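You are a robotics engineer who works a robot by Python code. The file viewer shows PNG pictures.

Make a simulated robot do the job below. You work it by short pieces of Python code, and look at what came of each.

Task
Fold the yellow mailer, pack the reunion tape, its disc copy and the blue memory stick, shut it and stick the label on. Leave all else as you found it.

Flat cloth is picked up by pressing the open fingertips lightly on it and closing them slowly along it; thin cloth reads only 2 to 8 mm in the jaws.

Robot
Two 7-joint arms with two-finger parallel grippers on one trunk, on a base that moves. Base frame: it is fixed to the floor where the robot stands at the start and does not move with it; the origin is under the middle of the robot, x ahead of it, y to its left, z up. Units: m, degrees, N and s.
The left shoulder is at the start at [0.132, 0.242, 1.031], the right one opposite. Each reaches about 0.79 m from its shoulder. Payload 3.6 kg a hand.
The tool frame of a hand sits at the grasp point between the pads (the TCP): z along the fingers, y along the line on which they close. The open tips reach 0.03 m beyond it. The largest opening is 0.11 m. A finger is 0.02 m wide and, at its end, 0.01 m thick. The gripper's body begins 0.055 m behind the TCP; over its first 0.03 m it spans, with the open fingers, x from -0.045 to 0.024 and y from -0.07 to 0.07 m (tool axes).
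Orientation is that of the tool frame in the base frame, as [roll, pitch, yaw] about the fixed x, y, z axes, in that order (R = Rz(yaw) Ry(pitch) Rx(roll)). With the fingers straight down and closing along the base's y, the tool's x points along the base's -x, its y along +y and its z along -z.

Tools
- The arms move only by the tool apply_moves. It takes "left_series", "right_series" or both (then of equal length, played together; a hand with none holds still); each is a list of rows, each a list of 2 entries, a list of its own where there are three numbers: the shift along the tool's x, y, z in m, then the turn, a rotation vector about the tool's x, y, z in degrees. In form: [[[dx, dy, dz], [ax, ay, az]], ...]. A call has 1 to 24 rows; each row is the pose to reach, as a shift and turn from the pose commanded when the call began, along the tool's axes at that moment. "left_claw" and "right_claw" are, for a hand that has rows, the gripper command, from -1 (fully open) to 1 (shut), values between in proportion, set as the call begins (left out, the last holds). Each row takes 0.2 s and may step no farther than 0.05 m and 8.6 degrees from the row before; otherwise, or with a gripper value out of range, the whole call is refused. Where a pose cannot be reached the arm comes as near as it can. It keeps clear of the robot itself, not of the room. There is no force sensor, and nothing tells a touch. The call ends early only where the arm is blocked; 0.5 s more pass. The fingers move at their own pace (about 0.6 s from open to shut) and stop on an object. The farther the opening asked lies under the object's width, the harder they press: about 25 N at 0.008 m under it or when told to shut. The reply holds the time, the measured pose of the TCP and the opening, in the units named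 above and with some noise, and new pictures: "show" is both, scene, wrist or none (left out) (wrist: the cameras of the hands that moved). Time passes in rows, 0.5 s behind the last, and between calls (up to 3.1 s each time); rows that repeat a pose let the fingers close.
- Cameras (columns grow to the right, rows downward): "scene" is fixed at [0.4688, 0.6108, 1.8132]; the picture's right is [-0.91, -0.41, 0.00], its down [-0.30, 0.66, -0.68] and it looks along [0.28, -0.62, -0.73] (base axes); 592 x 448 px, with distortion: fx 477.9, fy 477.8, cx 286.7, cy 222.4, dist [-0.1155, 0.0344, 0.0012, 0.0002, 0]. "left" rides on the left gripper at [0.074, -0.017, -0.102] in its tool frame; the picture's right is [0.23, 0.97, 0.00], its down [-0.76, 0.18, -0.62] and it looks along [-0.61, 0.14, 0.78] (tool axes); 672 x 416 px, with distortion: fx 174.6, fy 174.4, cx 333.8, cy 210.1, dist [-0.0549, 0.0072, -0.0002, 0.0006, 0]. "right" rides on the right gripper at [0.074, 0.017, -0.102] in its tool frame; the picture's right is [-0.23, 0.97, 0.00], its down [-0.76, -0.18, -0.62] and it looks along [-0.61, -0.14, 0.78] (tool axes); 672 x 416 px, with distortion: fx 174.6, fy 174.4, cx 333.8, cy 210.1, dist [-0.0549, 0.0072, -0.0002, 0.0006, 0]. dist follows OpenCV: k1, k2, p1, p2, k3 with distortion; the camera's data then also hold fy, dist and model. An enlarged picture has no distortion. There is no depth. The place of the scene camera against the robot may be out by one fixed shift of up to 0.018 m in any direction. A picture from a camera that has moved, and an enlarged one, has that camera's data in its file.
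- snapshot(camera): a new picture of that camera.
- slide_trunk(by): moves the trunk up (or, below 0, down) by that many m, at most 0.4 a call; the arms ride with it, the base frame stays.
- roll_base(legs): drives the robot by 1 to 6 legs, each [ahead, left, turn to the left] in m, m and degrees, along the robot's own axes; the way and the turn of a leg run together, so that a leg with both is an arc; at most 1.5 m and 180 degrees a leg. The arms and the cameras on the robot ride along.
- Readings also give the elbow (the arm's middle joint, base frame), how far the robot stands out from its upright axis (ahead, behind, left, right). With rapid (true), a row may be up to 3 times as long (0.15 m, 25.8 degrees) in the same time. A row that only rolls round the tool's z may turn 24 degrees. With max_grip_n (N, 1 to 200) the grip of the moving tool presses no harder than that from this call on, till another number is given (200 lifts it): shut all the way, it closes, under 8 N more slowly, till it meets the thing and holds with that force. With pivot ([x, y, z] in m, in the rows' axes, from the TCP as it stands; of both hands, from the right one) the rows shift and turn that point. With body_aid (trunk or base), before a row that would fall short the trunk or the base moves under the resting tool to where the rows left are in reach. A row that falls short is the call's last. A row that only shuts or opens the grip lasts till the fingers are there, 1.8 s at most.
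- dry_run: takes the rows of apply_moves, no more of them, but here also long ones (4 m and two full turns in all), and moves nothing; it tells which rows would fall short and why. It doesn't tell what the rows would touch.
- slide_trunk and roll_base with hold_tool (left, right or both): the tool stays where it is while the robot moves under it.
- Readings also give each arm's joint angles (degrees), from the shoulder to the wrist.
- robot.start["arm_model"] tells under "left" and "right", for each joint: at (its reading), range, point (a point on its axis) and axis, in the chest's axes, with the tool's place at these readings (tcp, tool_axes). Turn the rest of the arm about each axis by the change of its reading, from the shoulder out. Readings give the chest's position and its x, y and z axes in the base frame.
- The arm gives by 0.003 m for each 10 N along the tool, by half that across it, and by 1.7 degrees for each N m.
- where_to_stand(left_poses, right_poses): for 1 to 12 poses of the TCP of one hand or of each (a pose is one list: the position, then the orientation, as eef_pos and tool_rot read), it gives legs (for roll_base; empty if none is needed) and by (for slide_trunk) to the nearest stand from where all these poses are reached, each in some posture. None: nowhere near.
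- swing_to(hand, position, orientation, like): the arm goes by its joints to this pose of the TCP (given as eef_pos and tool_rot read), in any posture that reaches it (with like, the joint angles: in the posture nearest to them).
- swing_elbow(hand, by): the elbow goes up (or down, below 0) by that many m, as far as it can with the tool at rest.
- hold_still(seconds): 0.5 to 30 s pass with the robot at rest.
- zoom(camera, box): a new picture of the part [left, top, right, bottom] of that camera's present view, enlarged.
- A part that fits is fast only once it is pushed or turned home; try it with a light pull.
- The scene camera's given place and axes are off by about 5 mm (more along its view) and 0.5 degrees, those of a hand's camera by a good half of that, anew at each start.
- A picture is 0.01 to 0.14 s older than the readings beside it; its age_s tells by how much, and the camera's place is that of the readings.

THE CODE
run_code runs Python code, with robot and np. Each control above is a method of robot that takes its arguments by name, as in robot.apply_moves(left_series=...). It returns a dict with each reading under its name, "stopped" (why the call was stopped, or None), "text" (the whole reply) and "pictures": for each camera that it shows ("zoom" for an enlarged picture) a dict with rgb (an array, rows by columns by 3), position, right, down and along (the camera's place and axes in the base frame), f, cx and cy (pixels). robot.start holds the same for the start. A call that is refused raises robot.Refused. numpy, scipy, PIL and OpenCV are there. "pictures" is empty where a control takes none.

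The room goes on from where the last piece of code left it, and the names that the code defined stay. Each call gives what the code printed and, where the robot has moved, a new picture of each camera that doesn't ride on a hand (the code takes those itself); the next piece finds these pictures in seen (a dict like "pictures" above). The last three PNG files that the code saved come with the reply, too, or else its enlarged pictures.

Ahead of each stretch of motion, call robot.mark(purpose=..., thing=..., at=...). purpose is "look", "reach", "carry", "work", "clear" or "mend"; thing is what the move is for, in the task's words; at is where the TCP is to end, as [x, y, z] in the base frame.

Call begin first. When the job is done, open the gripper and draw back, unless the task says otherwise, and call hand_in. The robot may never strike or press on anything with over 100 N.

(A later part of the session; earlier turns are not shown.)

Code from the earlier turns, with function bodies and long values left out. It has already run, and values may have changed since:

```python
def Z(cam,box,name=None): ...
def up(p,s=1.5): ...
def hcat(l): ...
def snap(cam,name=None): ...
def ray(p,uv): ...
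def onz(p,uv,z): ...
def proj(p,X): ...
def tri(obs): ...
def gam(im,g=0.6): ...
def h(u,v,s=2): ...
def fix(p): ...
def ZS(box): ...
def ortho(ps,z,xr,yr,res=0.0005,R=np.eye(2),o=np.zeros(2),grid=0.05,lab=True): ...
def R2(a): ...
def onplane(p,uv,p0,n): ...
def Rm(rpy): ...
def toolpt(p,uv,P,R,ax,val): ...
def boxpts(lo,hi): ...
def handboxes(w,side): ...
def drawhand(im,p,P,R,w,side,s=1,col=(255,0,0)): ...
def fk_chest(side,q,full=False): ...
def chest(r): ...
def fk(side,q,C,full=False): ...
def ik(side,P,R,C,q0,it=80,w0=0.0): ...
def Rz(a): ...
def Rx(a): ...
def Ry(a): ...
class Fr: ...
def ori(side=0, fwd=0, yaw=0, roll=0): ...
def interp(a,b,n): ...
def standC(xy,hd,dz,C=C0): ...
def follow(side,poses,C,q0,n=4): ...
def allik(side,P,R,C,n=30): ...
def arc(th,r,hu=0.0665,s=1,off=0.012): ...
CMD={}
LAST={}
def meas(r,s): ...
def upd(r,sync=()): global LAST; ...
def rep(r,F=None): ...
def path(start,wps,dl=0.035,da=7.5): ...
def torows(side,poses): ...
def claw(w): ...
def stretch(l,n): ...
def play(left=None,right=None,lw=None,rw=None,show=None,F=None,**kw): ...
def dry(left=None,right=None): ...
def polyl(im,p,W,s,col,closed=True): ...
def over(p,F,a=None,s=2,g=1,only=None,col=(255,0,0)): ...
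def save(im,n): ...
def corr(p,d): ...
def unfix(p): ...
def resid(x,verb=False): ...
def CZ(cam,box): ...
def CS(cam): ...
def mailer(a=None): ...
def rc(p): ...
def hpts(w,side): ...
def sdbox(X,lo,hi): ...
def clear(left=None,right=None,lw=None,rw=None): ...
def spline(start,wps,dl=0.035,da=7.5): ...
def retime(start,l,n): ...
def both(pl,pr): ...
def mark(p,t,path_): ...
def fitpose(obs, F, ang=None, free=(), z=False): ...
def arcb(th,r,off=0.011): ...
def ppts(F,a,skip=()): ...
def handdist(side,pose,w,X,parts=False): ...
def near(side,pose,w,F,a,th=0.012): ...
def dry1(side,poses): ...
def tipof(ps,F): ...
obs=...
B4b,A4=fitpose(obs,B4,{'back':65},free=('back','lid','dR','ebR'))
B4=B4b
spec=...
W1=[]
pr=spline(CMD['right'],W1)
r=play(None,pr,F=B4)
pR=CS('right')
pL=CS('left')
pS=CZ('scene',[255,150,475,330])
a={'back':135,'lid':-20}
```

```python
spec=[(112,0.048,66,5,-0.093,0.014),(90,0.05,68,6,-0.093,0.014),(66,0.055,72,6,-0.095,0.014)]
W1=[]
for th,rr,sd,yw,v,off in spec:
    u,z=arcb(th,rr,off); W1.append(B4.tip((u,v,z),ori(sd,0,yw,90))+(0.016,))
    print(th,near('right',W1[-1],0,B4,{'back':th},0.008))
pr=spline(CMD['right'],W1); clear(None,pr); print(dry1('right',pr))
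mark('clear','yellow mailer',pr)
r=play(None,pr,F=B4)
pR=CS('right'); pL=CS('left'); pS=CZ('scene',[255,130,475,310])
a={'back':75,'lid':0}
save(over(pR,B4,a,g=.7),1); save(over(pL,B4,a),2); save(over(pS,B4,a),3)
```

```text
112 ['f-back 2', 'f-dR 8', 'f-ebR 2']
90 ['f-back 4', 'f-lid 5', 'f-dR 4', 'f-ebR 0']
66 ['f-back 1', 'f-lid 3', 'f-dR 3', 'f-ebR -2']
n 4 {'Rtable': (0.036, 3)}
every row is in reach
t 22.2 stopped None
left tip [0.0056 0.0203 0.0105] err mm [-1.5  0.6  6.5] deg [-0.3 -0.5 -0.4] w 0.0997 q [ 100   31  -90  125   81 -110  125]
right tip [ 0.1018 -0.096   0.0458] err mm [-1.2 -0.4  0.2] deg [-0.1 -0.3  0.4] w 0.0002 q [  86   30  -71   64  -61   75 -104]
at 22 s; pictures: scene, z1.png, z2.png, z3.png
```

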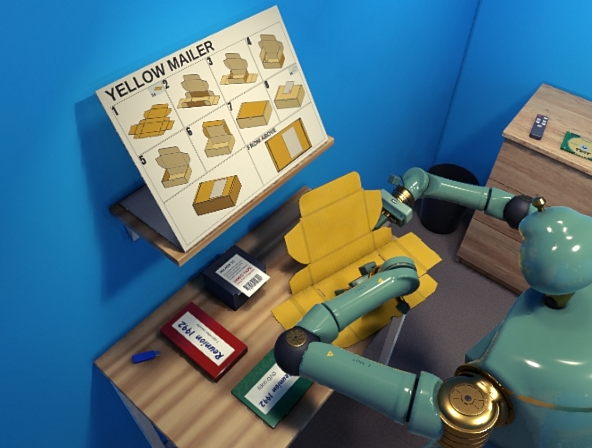

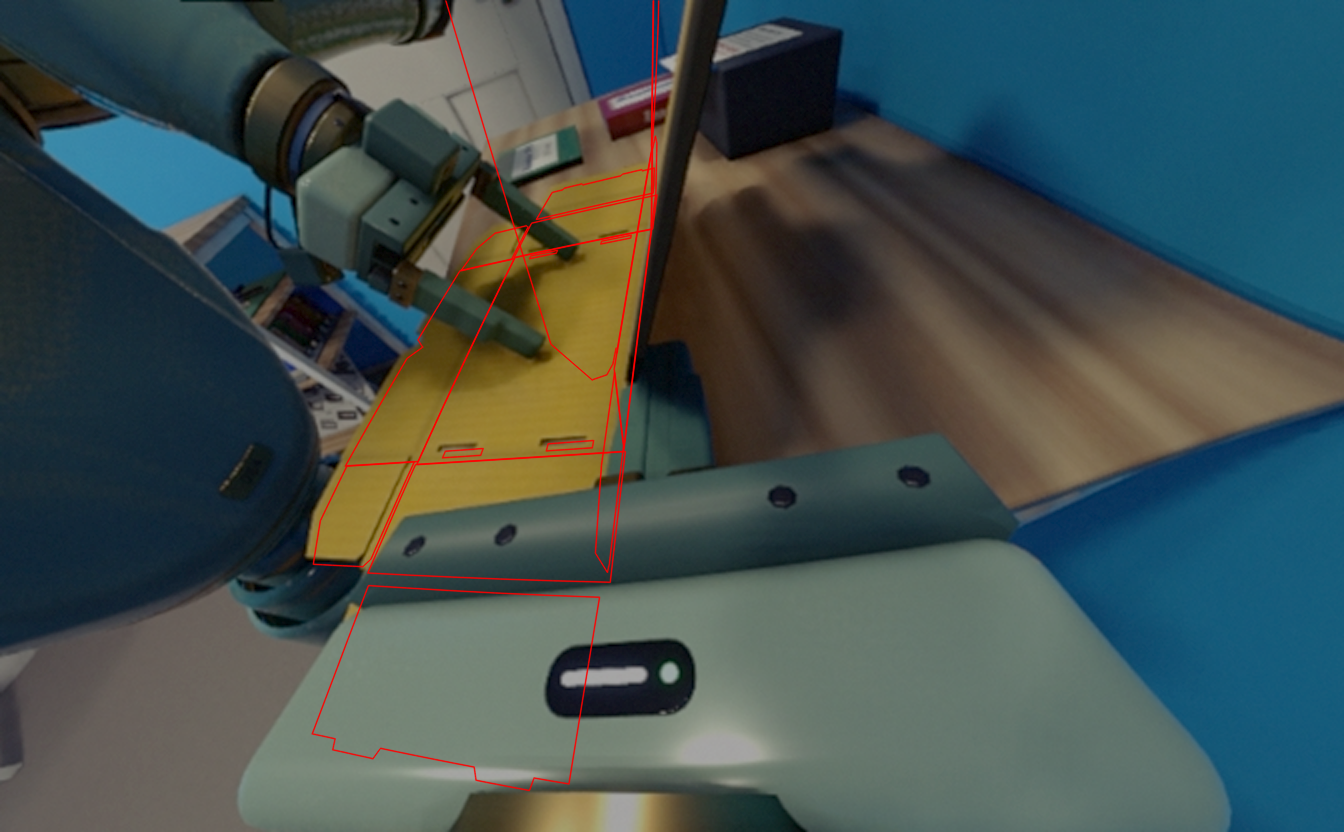

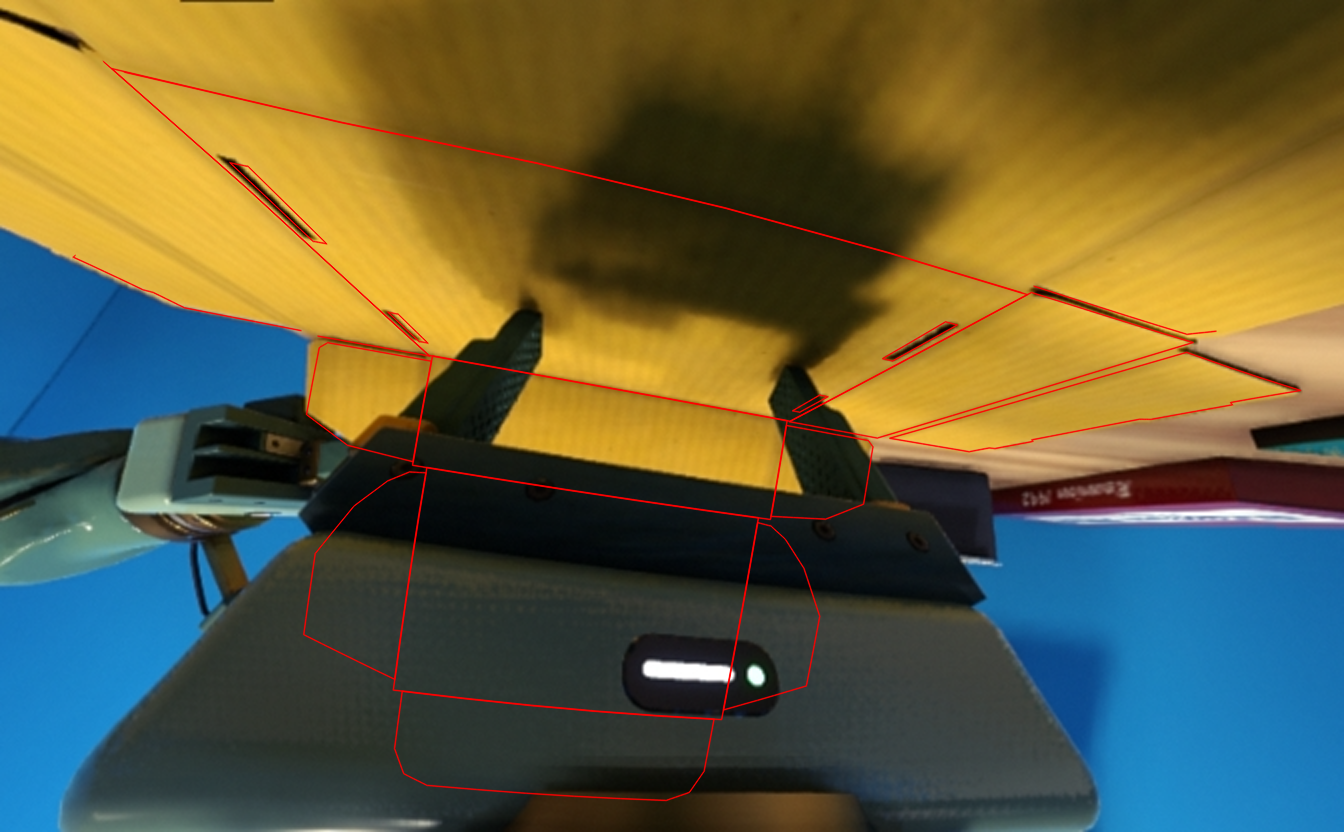

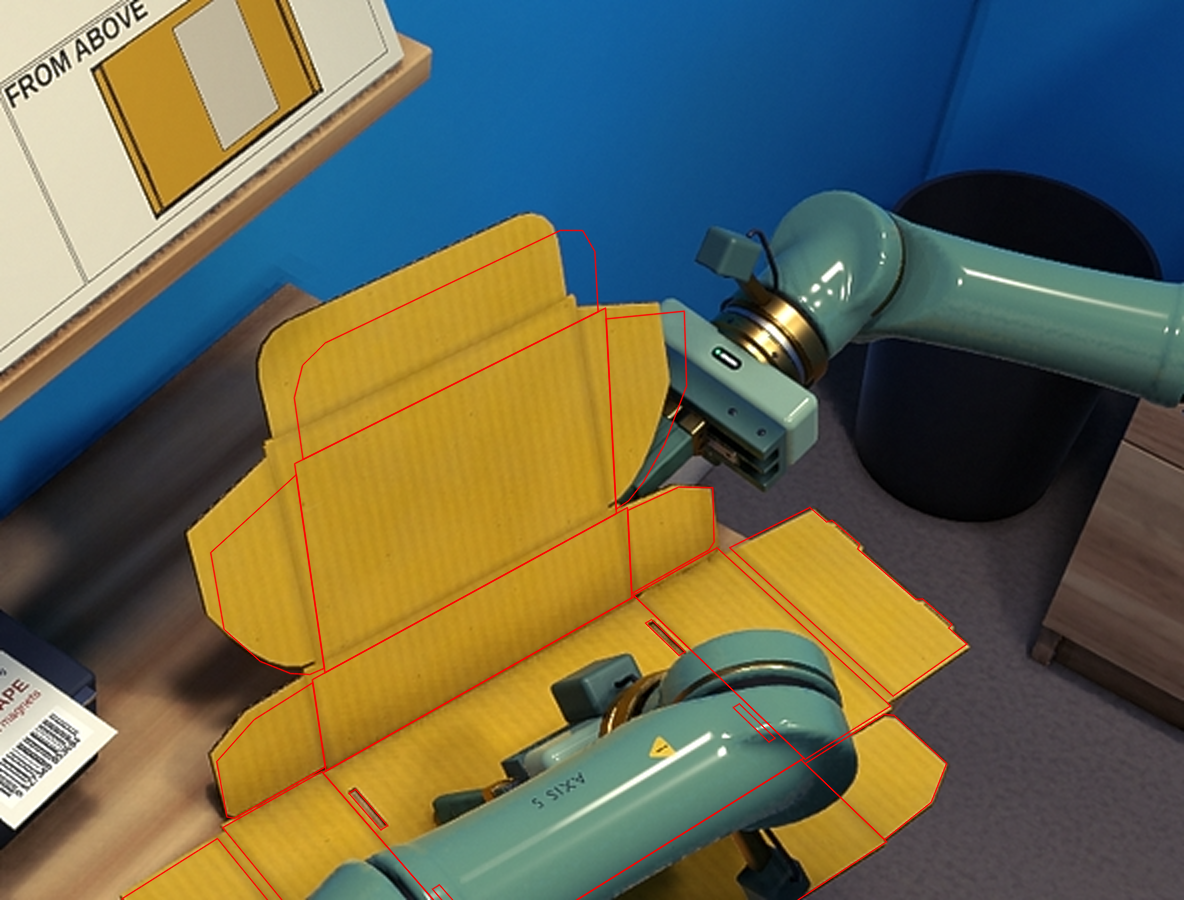

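```python
spec=[(52,0.062,75,3,-0.098,0.014),(38,0.07,78,0,-0.10,0.014)]
W1=[]
for th,rr,sd,yw,v,off in spec:
    u,z=arcb(th,rr,off); W1.append(B4.tip((u,v,z),ori(sd,0,yw,90))+(0.014,))
    print(th,near('right',W1[-1],0,B4,{'back':th},0.008))
pr=spline(CMD['right'],W1); clear(None,pr); print(dry1('right',pr))
mark('clear','yellow mailer',pr)
r=play(None,pr,F=B4)
pR=CS('right'); pL=CS('left'); pS=CZ('scene',[255,130,475,310])
a={'back':60,'lid':0}
save(over(pR,B4,a,g=.7),1); save(over(pS,B4,a),3)
```

```text
52 ['f-back 0', 'f-lid 0', 'f-dR 1', 'f-ebR -2']
38 ['f-back 4', 'f-lid 1', 'f-dR 0', 'f-ebR 0']
n 3 {'Rtable': (0.0233, 2)}
every row is in reach
t 23.2 stopped None
left tip [0.0056 0.0203 0.0105] err mm [-1.5  0.6  6.5] deg [-0.3 -0.5 -0.4] w 0.0997 q [ 100   31  -90  125   81 -110  125]
right tip [ 0.1292 -0.0981  0.0339] err mm [-1.   2.8  0.9] deg [-0.2 -0.1 -0.1] w 0.0002 q [  82   28  -67   58  -57   72 -108]
at 23 s; pictures: scene, z1.png, z3.png
```

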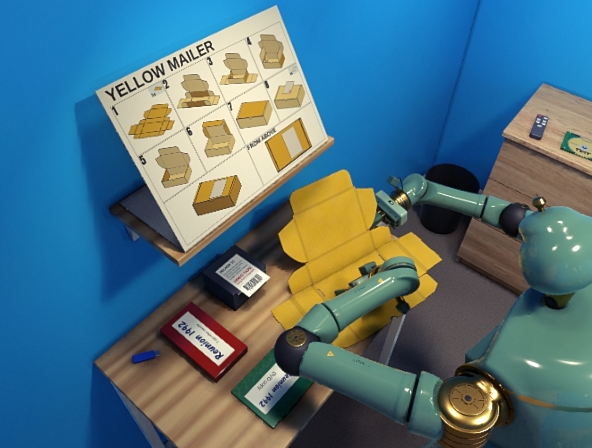

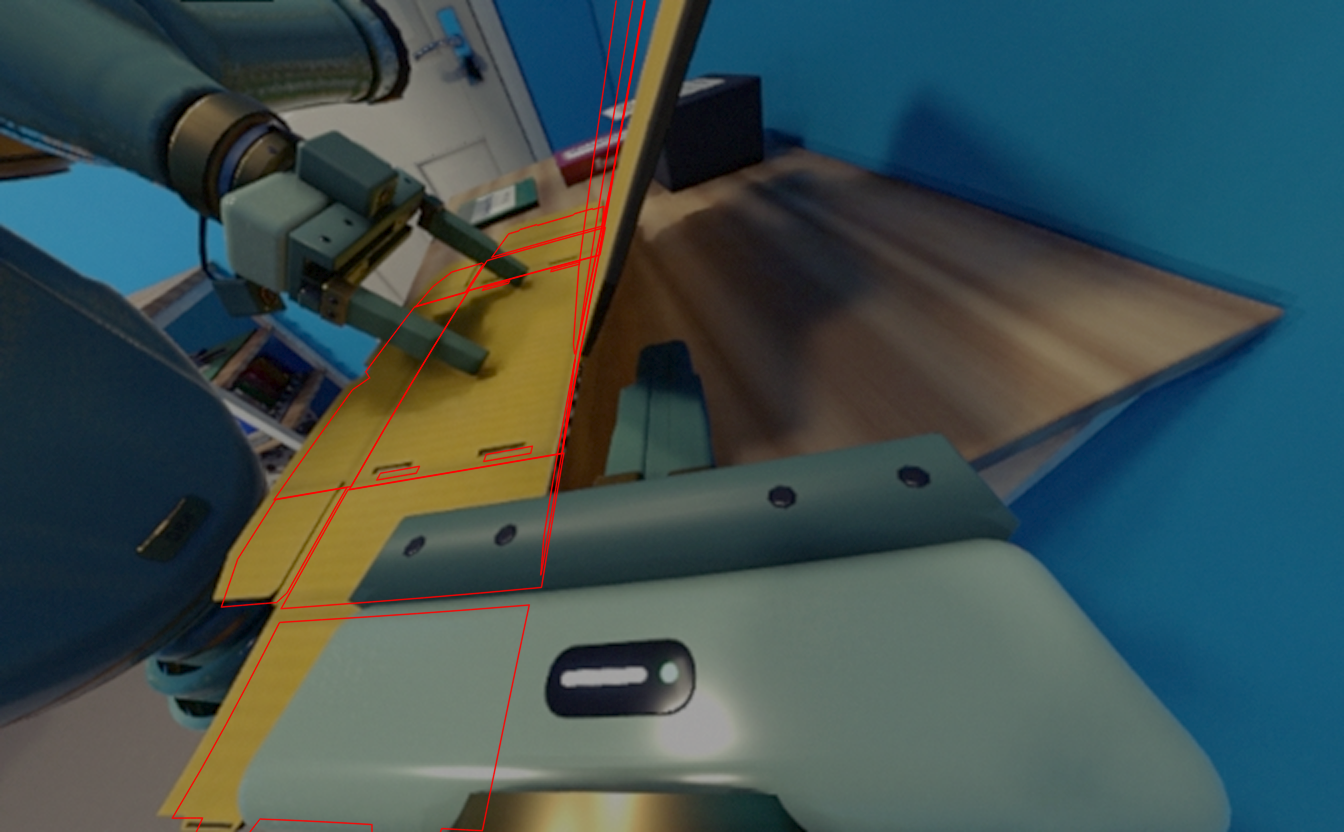

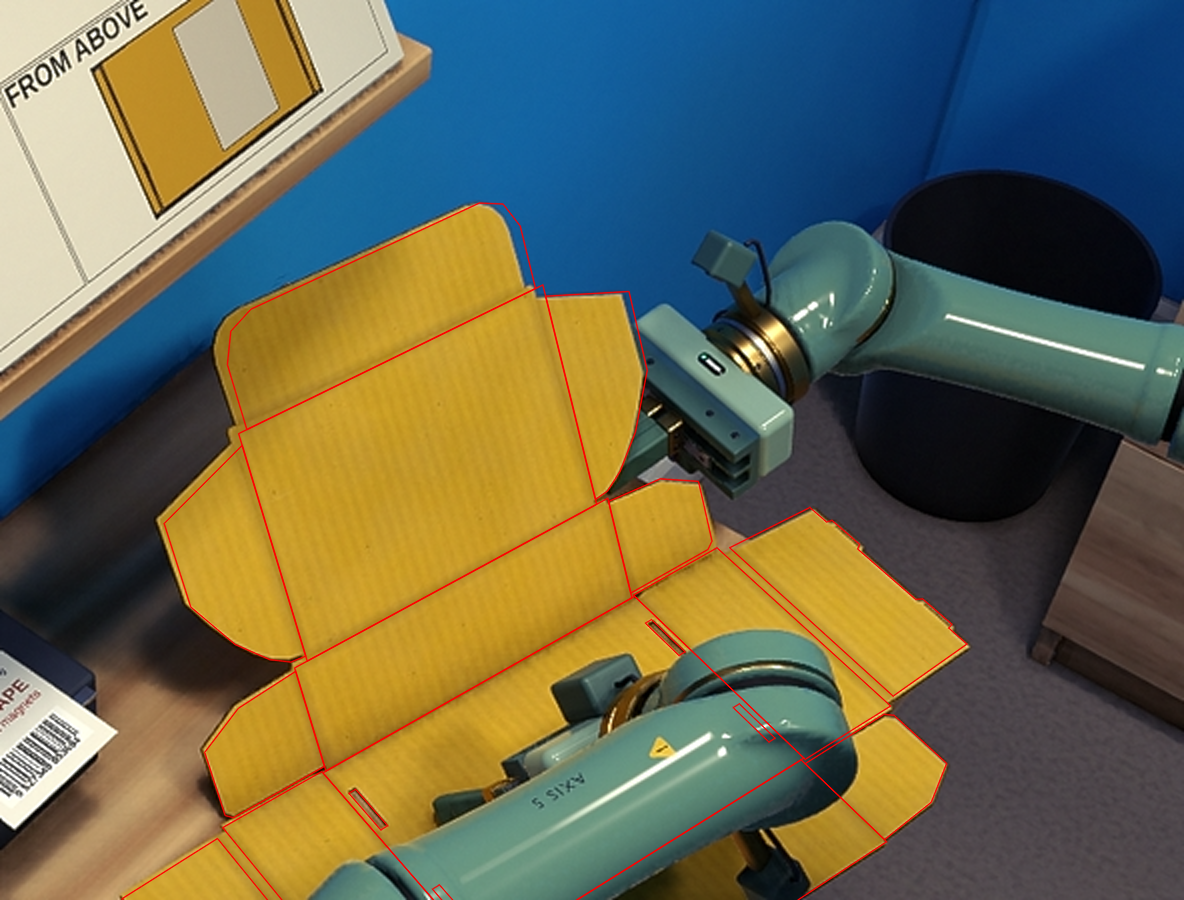

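```python
def lidneed(pose,w,F,back):
    for lid in range(0,-100,-3):
        a={'back':back,'lid':lid}; P=ppts(F,a)
        if min(min(handdist('left',pose,w,P[k]).values()) for k in ('lid','tuck','dL','dR'))>0: return lid
for u,lean,yaw in ((-0.045,60,0),(-0.04,50,0),(-0.04,55,-15),(-0.04,45,0),(-0.04,60,-20)):
    ps=B4.tip((u,0.015,0.004+0.01*np.sin(np.radians(lean))),ori(0,lean,yaw))
    print(u,lean,yaw,dry1('left',interp(CMD['left'],ps,4))[:150],lidneed(ps,0.1,B4,172),near('left',ps,0.1,B4,{'back':172,'lid':-70})); clear([ps])
    q,e=ik('left',*ps,chest(LAST),LAST['left_joint angles']); print(q.round(0),e)
```

```text
-0.045 60 0 every row is in reach -33 ['f-floor 3', 'f-front 11']
n 1 {'Ltable': (0.004, 0)}
[  92.   27. -104.  140.   62. -141.  158.] 3.0986877169597785e-05
-0.04 50 0 every row is in reach -42 ['f-floor 3']
n 1 {'Ltable': (0.004, 0)}
[  98.   28. -100.  138.   72. -129.  151.] 0.00011181391991395314
-0.04 55 -15 every row is in reach -42 ['f-floor 2', 'f-front 6']
n 1 {'Ltable': (0.004, 0)}
[  90.   39.  -97.  143.   46. -106.  122.] 6.708826149144928e-06
-0.04 45 0 every row is in reach -48 ['f-floor 3']
n 1 {'Ltable': (0.004, 0)}
[  99.   29.  -98.  137.   77. -125.  147.] 2.906612272839148e-05
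-0.04 60 -20 every row is in reach -39 ['f-floor 2', 'f-front 4']
n 1 {'Ltable': (0.004, 0)}
[  90.   43. -101.  143.   32.  -95.  116.] 0.0037145725118065023
at 23 s; pictures: scene
```

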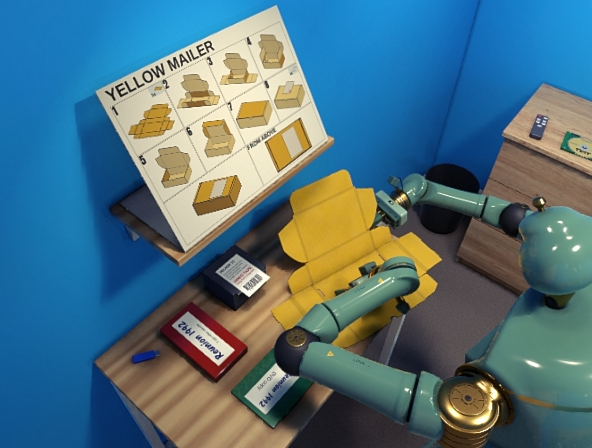

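```python
HL2=ori(0,55)
pl=spline(CMD['left'],[B4.tip((-0.002,0.02,0.019),ori(0,38)),B4.tip((-0.03,0.016,0.022),ori(0,50)),B4.tip((-0.042,0.015,0.016),HL2)],0.02)
print(dry1('left',pl)); clear(pl)
mark('reach','yellow mailer',pl)
r=play(pl,F=B4)
```

```text
every row is in reach
n 4 {'Ltable': (0.0078, 3)}
t 24.7 stopped None
left tip [-0.0413  0.0152  0.0167] err mm [ 0.7 -0.1  0.7] deg [-0.1  0.1 -0.1] w 0.0997 q [  97   27 -102  140   69 -135  157]
right tip [ 0.1317 -0.0997  0.0343] err mm [0.3 0.1 1.3] deg [-0.1 -0.1 -0.1] w 0.0002 q [  82   28  -67   58  -57   72 -108]
at 25 s; pictures: scene
```

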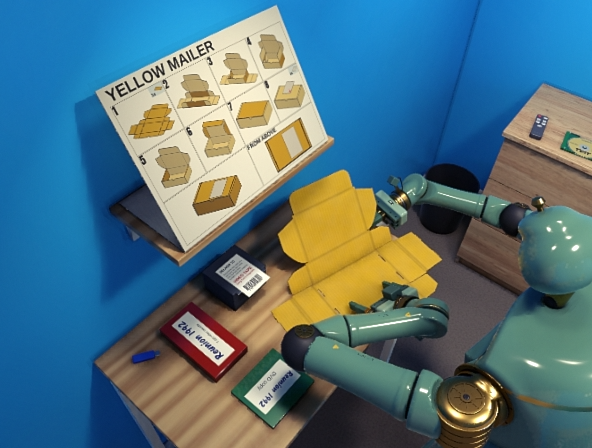

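```python
pl=path(CMD['left'],[B4.tip((-0.042,0.015,0.0075),HL2)],0.0045)
spec=[(60,0.060,75,4,-0.092,0.014),(85,0.052,72,6,-0.089,0.013),(110,0.048,68,6,-0.09,0.012),(135,0.046,63,4,-0.091,0.013),(155,0.044,54,2,-0.09,0.012),(174,0.042,48,0,-0.088,0.011)]
W1=[]
for th,rr,sd,yw,v,off in spec:
    u,z=arcb(th,rr,off); W1.append(B4.tip((u,v,z+0.002),ori(sd,0,yw,90))+(0.011,))
    a={'back':th,'lid':min(0,-(th-135))}
    print(th,(round(u,3),round(z,3)),near('right',W1[-1],0,B4,a,0.008),near('left',pl[-1],0.1,B4,a,0.008))
pr=spline(CMD['right'],W1); clear(pl,pr); print(dry1('right',pr))
```

```text
60 (np.float64(0.11), np.float64(0.046)) ['f-back 0', 'f-lid 0', 'f-dR -1', 'f-ebR -2'] ['f-floor -2']
85 (np.float64(0.085), np.float64(0.052)) ['f-back 2', 'f-lid 2', 'f-dR 2', 'f-ebR -1'] ['f-floor -2']
110 (np.float64(0.062), np.float64(0.05)) ['f-back 1', 'f-lid 6', 'f-dR 5', 'f-ebR 1'] ['f-floor -2']
135 (np.float64(0.044), np.float64(0.043)) ['f-back 3', 'f-ebR 5'] ['f-floor -2']
155 (np.float64(0.033), np.float64(0.03)) ['f-back 3'] ['f-floor -2']
174 (np.float64(0.027), np.float64(0.016)) ['f-back 5'] ['f-floor -2', 'body-tuck 2']
n 12 {'Ltable': (-0.0007, 1), 'Rtable': (0.0109, 11)}
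every row is in reach
at 25 s; pictures: scene
```

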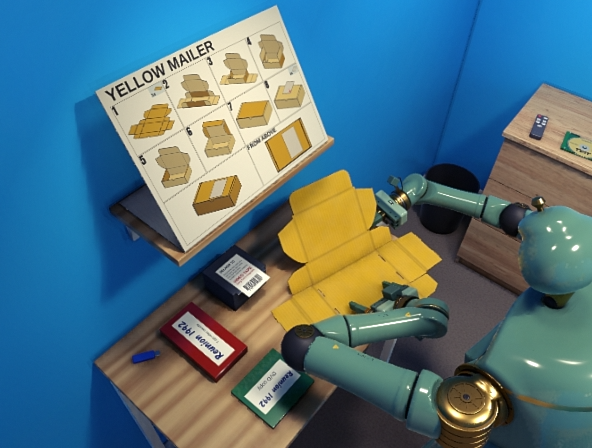

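```python
mark('work','yellow mailer',pr)
r=play(pl,pr,F=B4)
pR=CS('right'); pL=CS('left'); pS=CZ('scene',[255,170,475,350])
a={'back':173,'lid':-35}
save(over(pR,B4,a,g=.7),1); save(over(pL,B4,a),2); save(over(pS,B4,a),3)
```

```text
t 27.6 stopped None
left tip [-0.0418  0.0147  0.0128] err mm [-0.2 -0.3  5. ] deg [-0.4 -0.6  0.1] w 0.0997 q [  96   27 -103  139   66 -135  156]
right tip [ 0.0298 -0.0891  0.0314] err mm [ 1.1 -2.4 12.6] deg [ 0.4 -1.6 -0.5] w 0.0002 q [ 98  40 -86  98 -82  54 -57]
at 29 s; pictures: scene, z1.png, z2.png, z3.png
```

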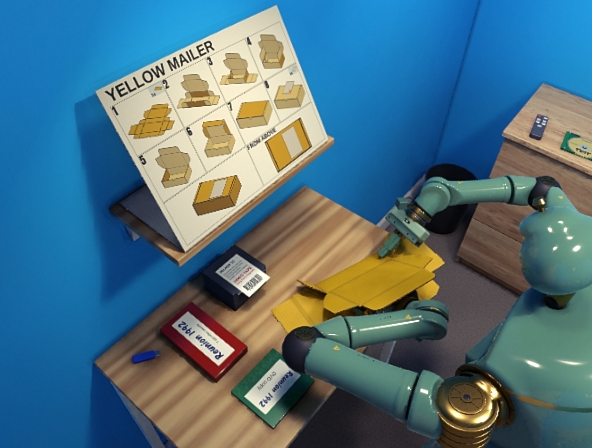

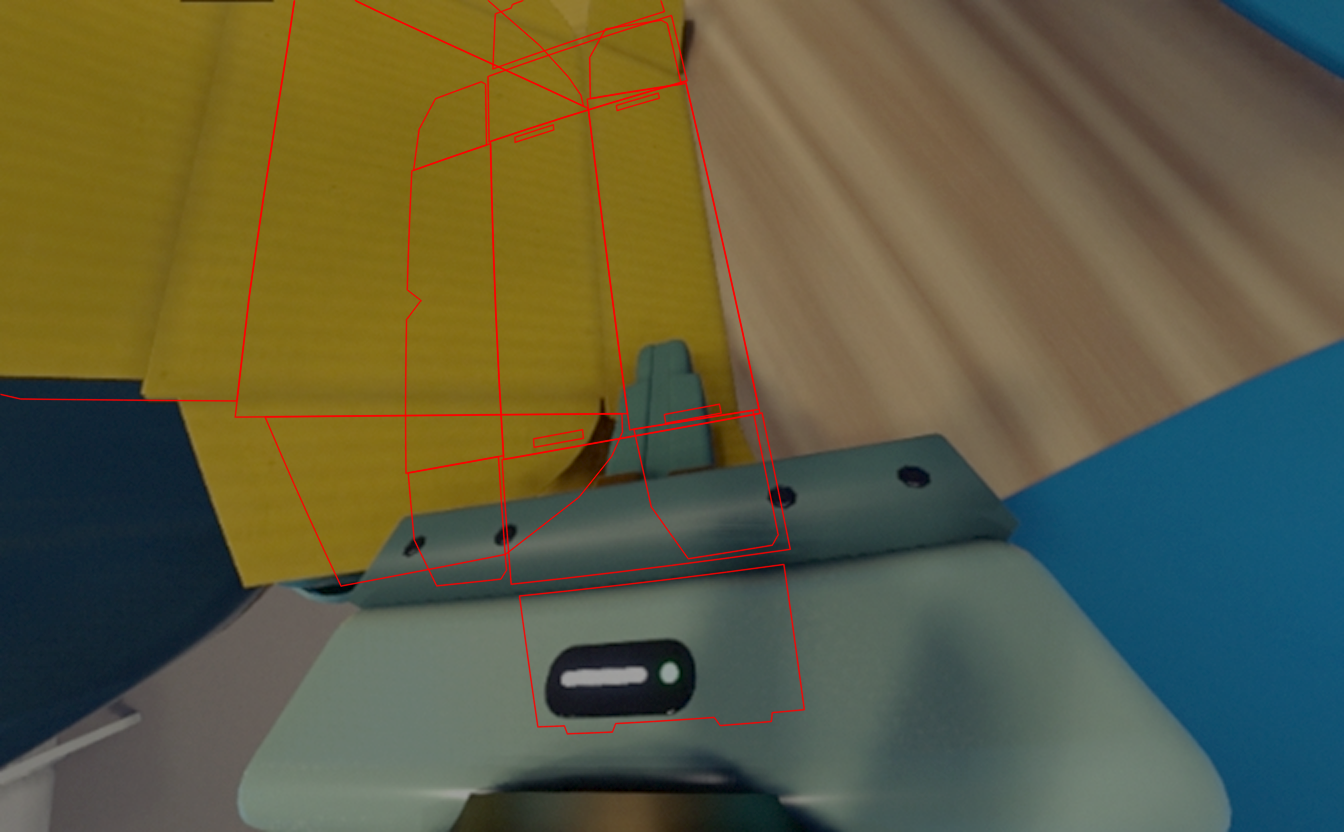

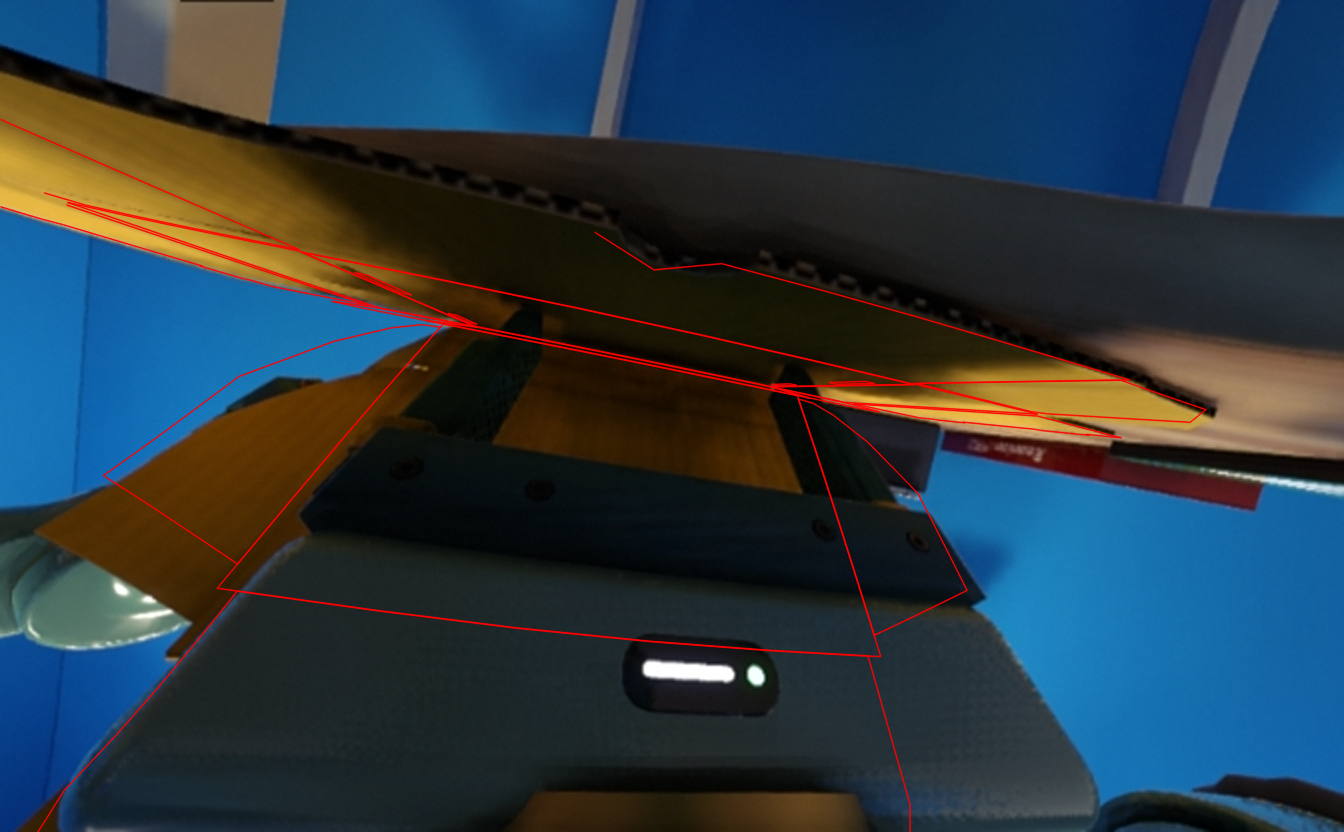

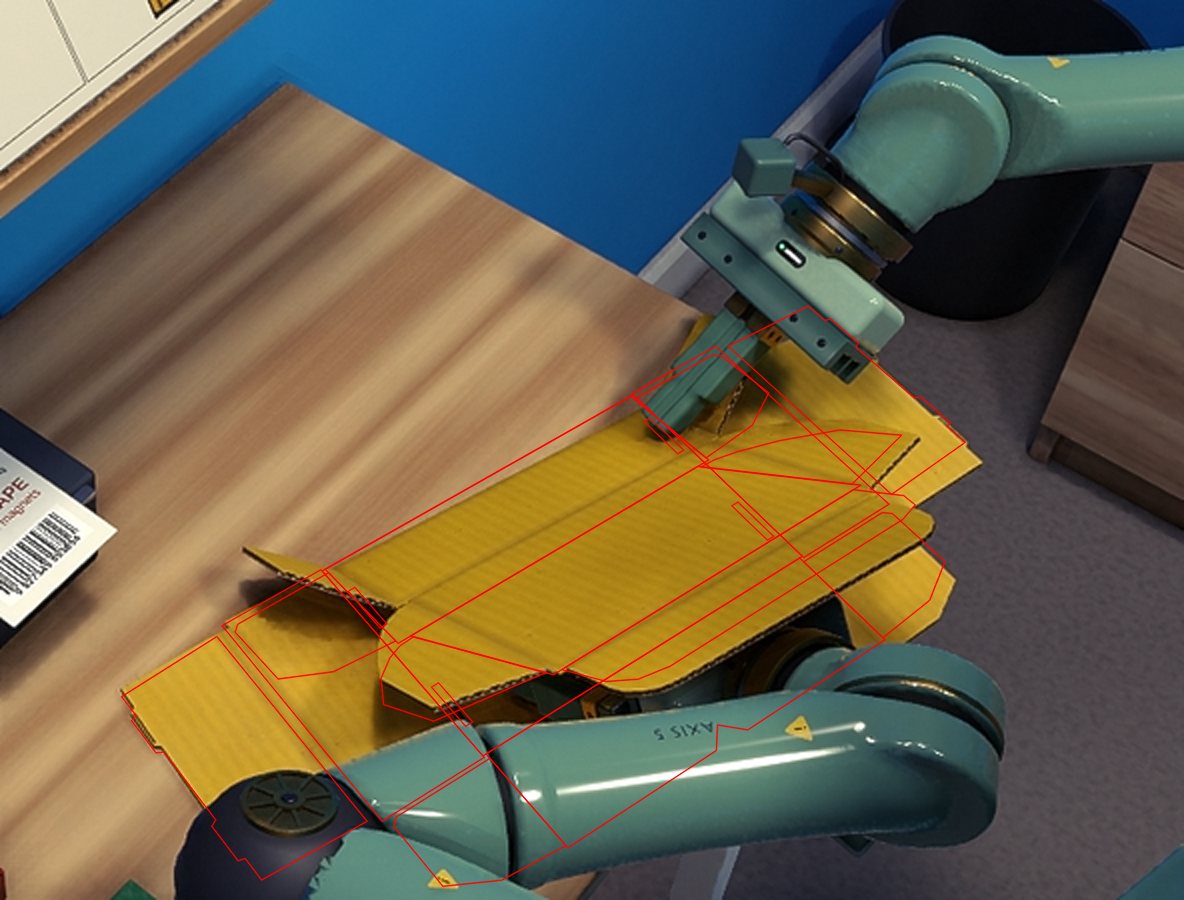

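```python
obs=[(pS,h(982,462),'iRn'),(pS,h(954,580),'eRt'),(pS,h(120,694),'iLf'),(pL,h(1214,409),'eLt'),(pL,h(1117,433),'iLn'),
(pS,h(548,671),('lid',2)),(pS,h(436,709),('dL',5)),(pS,h(381,678),('dL',4)),(pS,h(919,439),('dR',5)),(pR,h(142,397),('lid',1)),(pR,h(244,587),('dR',5)),(pR,h(601,398),('lid',0)),(pL,h(36,532),('dR',5)),(pS,h(245,549),('ebL',2)),(pS,h(391,608),('ebL',5))]
B5,A5=fitpose(obs,B4,{'back':150,'lid':-20,'ebL':-50},free=('back','lid','ebL'))
a=CZ('scene',[285,250,365,310]); b=CZ('scene',[355,210,435,270])
save(over(a,B5,A5),1); save(up(b,2),2); save(up(a,2),3)
```

```text
shift [-0.0076  0.0011  0.    ] yaw -32.95 {'back': np.float64(149.7), 'lid': np.float64(-5.1), 'ebL': np.float64(-40.7)} res [ 0.3  1.1  1.   2.   1.  -0.5 -2.3  4.5  1.9  2.3  3.5  0.4 -2.3  0.1 -1.   1.6  0.7 -1.5  0.5  0.8  1.5  0.3  1.4  1.7  0.9  2.5 -1.8 -0.7  0.6  0.4]
at 29 s; pictures: z1.png, z2.png, z3.png
```

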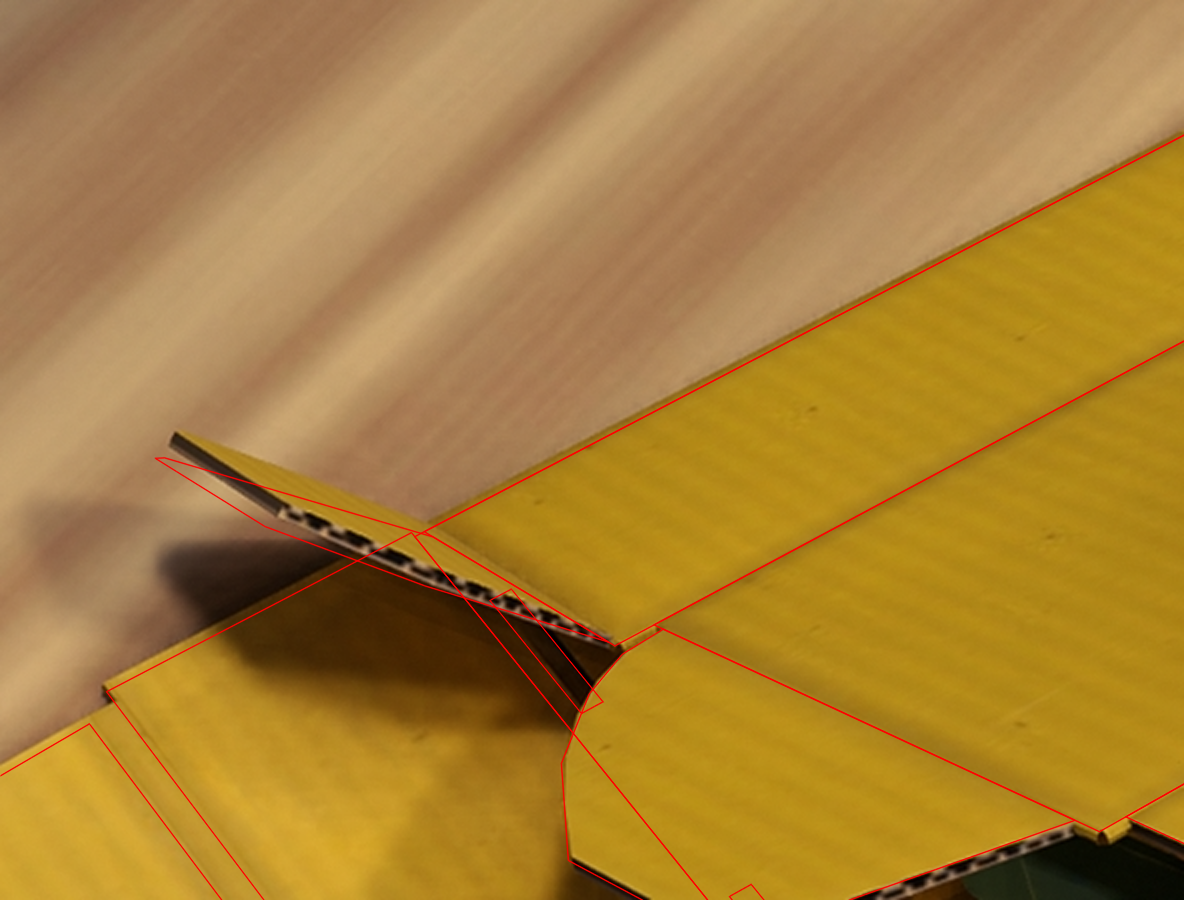

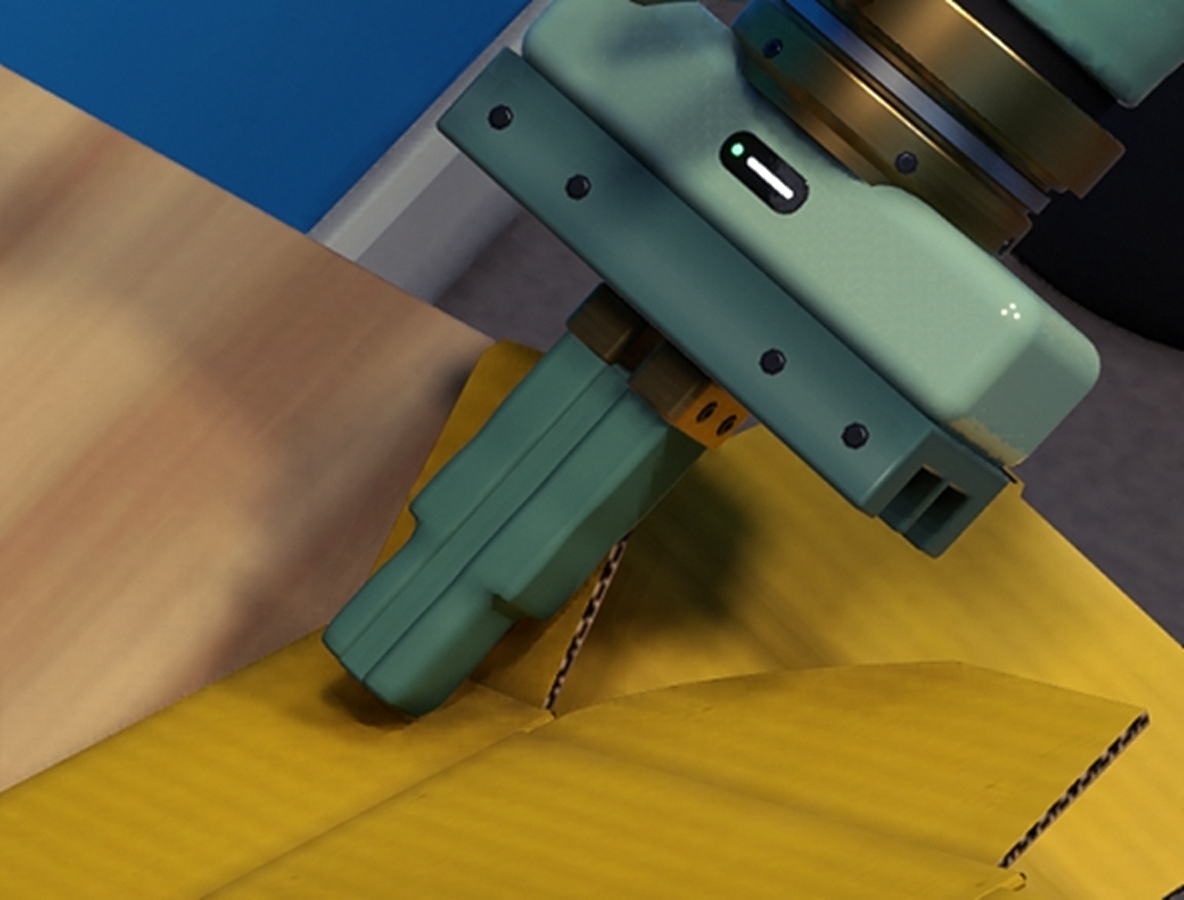

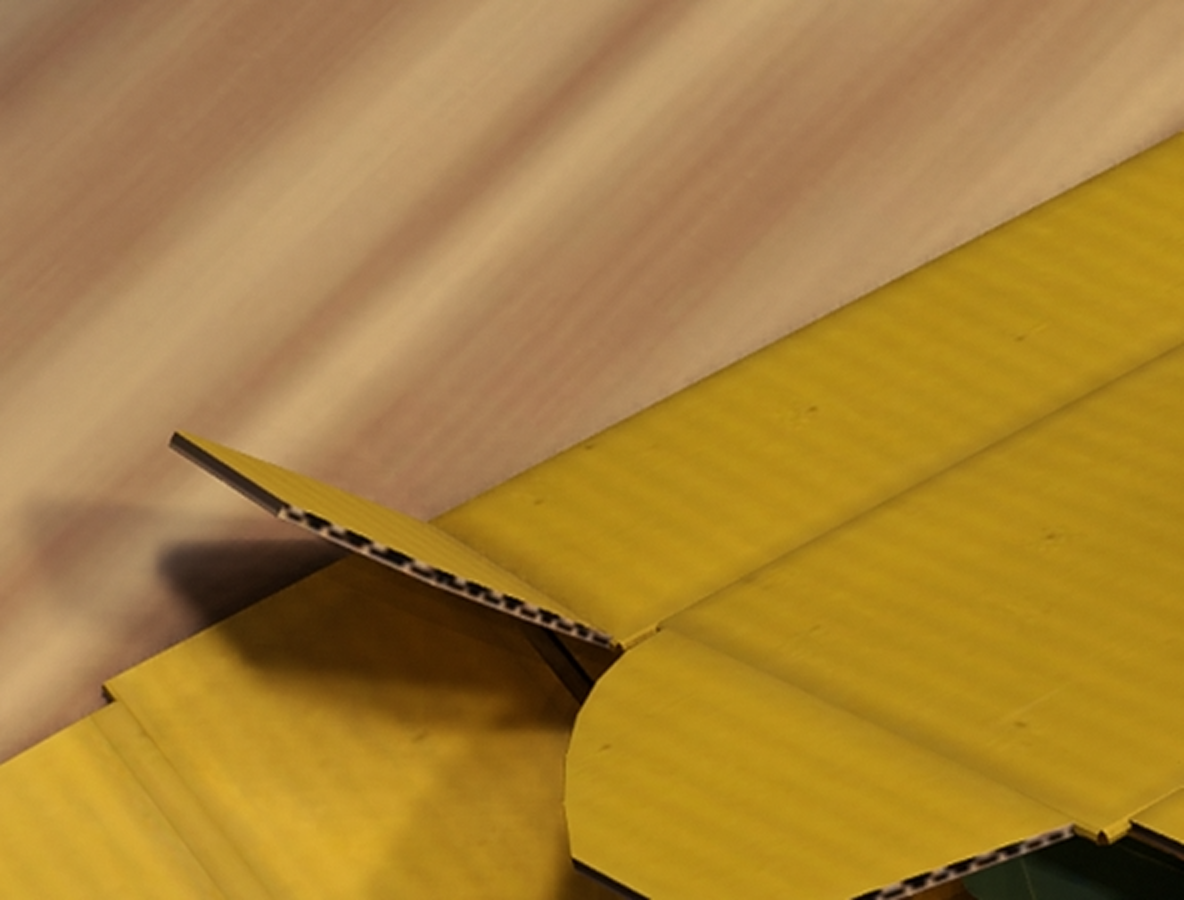

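```python
spec=[(135,0.05,55,2,-0.091,0.016),(105,0.055,62,4,-0.091,0.018),(75,0.065,70,4,-0.095,0.02),(48,0.075,76,2,-0.10,0.018)]
W1=[]
for th,rr,sd,yw,v,off in spec:
    u,z=arcb(th,rr,off); W1.append(B5.tip((u,v,z),ori(sd,0,yw,90))+(0.018,))
pr=spline(CMD['right'],W1); clear(None,pr); print(dry1('right',pr))
mark('clear','yellow mailer',pr)
r=play(None,pr,F=B5)
pR=CS('right'); pL=CS('left'); pS=CZ('scene',[255,150,475,330])
a={'back':68,'lid':0}
save(over(pR,B5,a,g=.7),1); save(over(pL,B5,a),2); save(over(pS,B5,a),3)
```

```text
n 7 {'Rtable': (0.032, 0)}
every row is in reach
t 31.2 stopped None
left tip [-0.0345  0.013   0.0128] err mm [0.3 0.2 5. ] deg [-0.4 -0.6  0.1] w 0.0997 q [  96   27 -103  139   67 -135  156]
right tip [ 0.1306 -0.0992  0.046 ] err mm [-0.   0.9  1.3] deg [0.1 0.2 0.1] w 0.0002 q [  82   31  -67   65  -58   69 -102]
at 31 s; pictures: scene, z1.png, z2.png, z3.png
```

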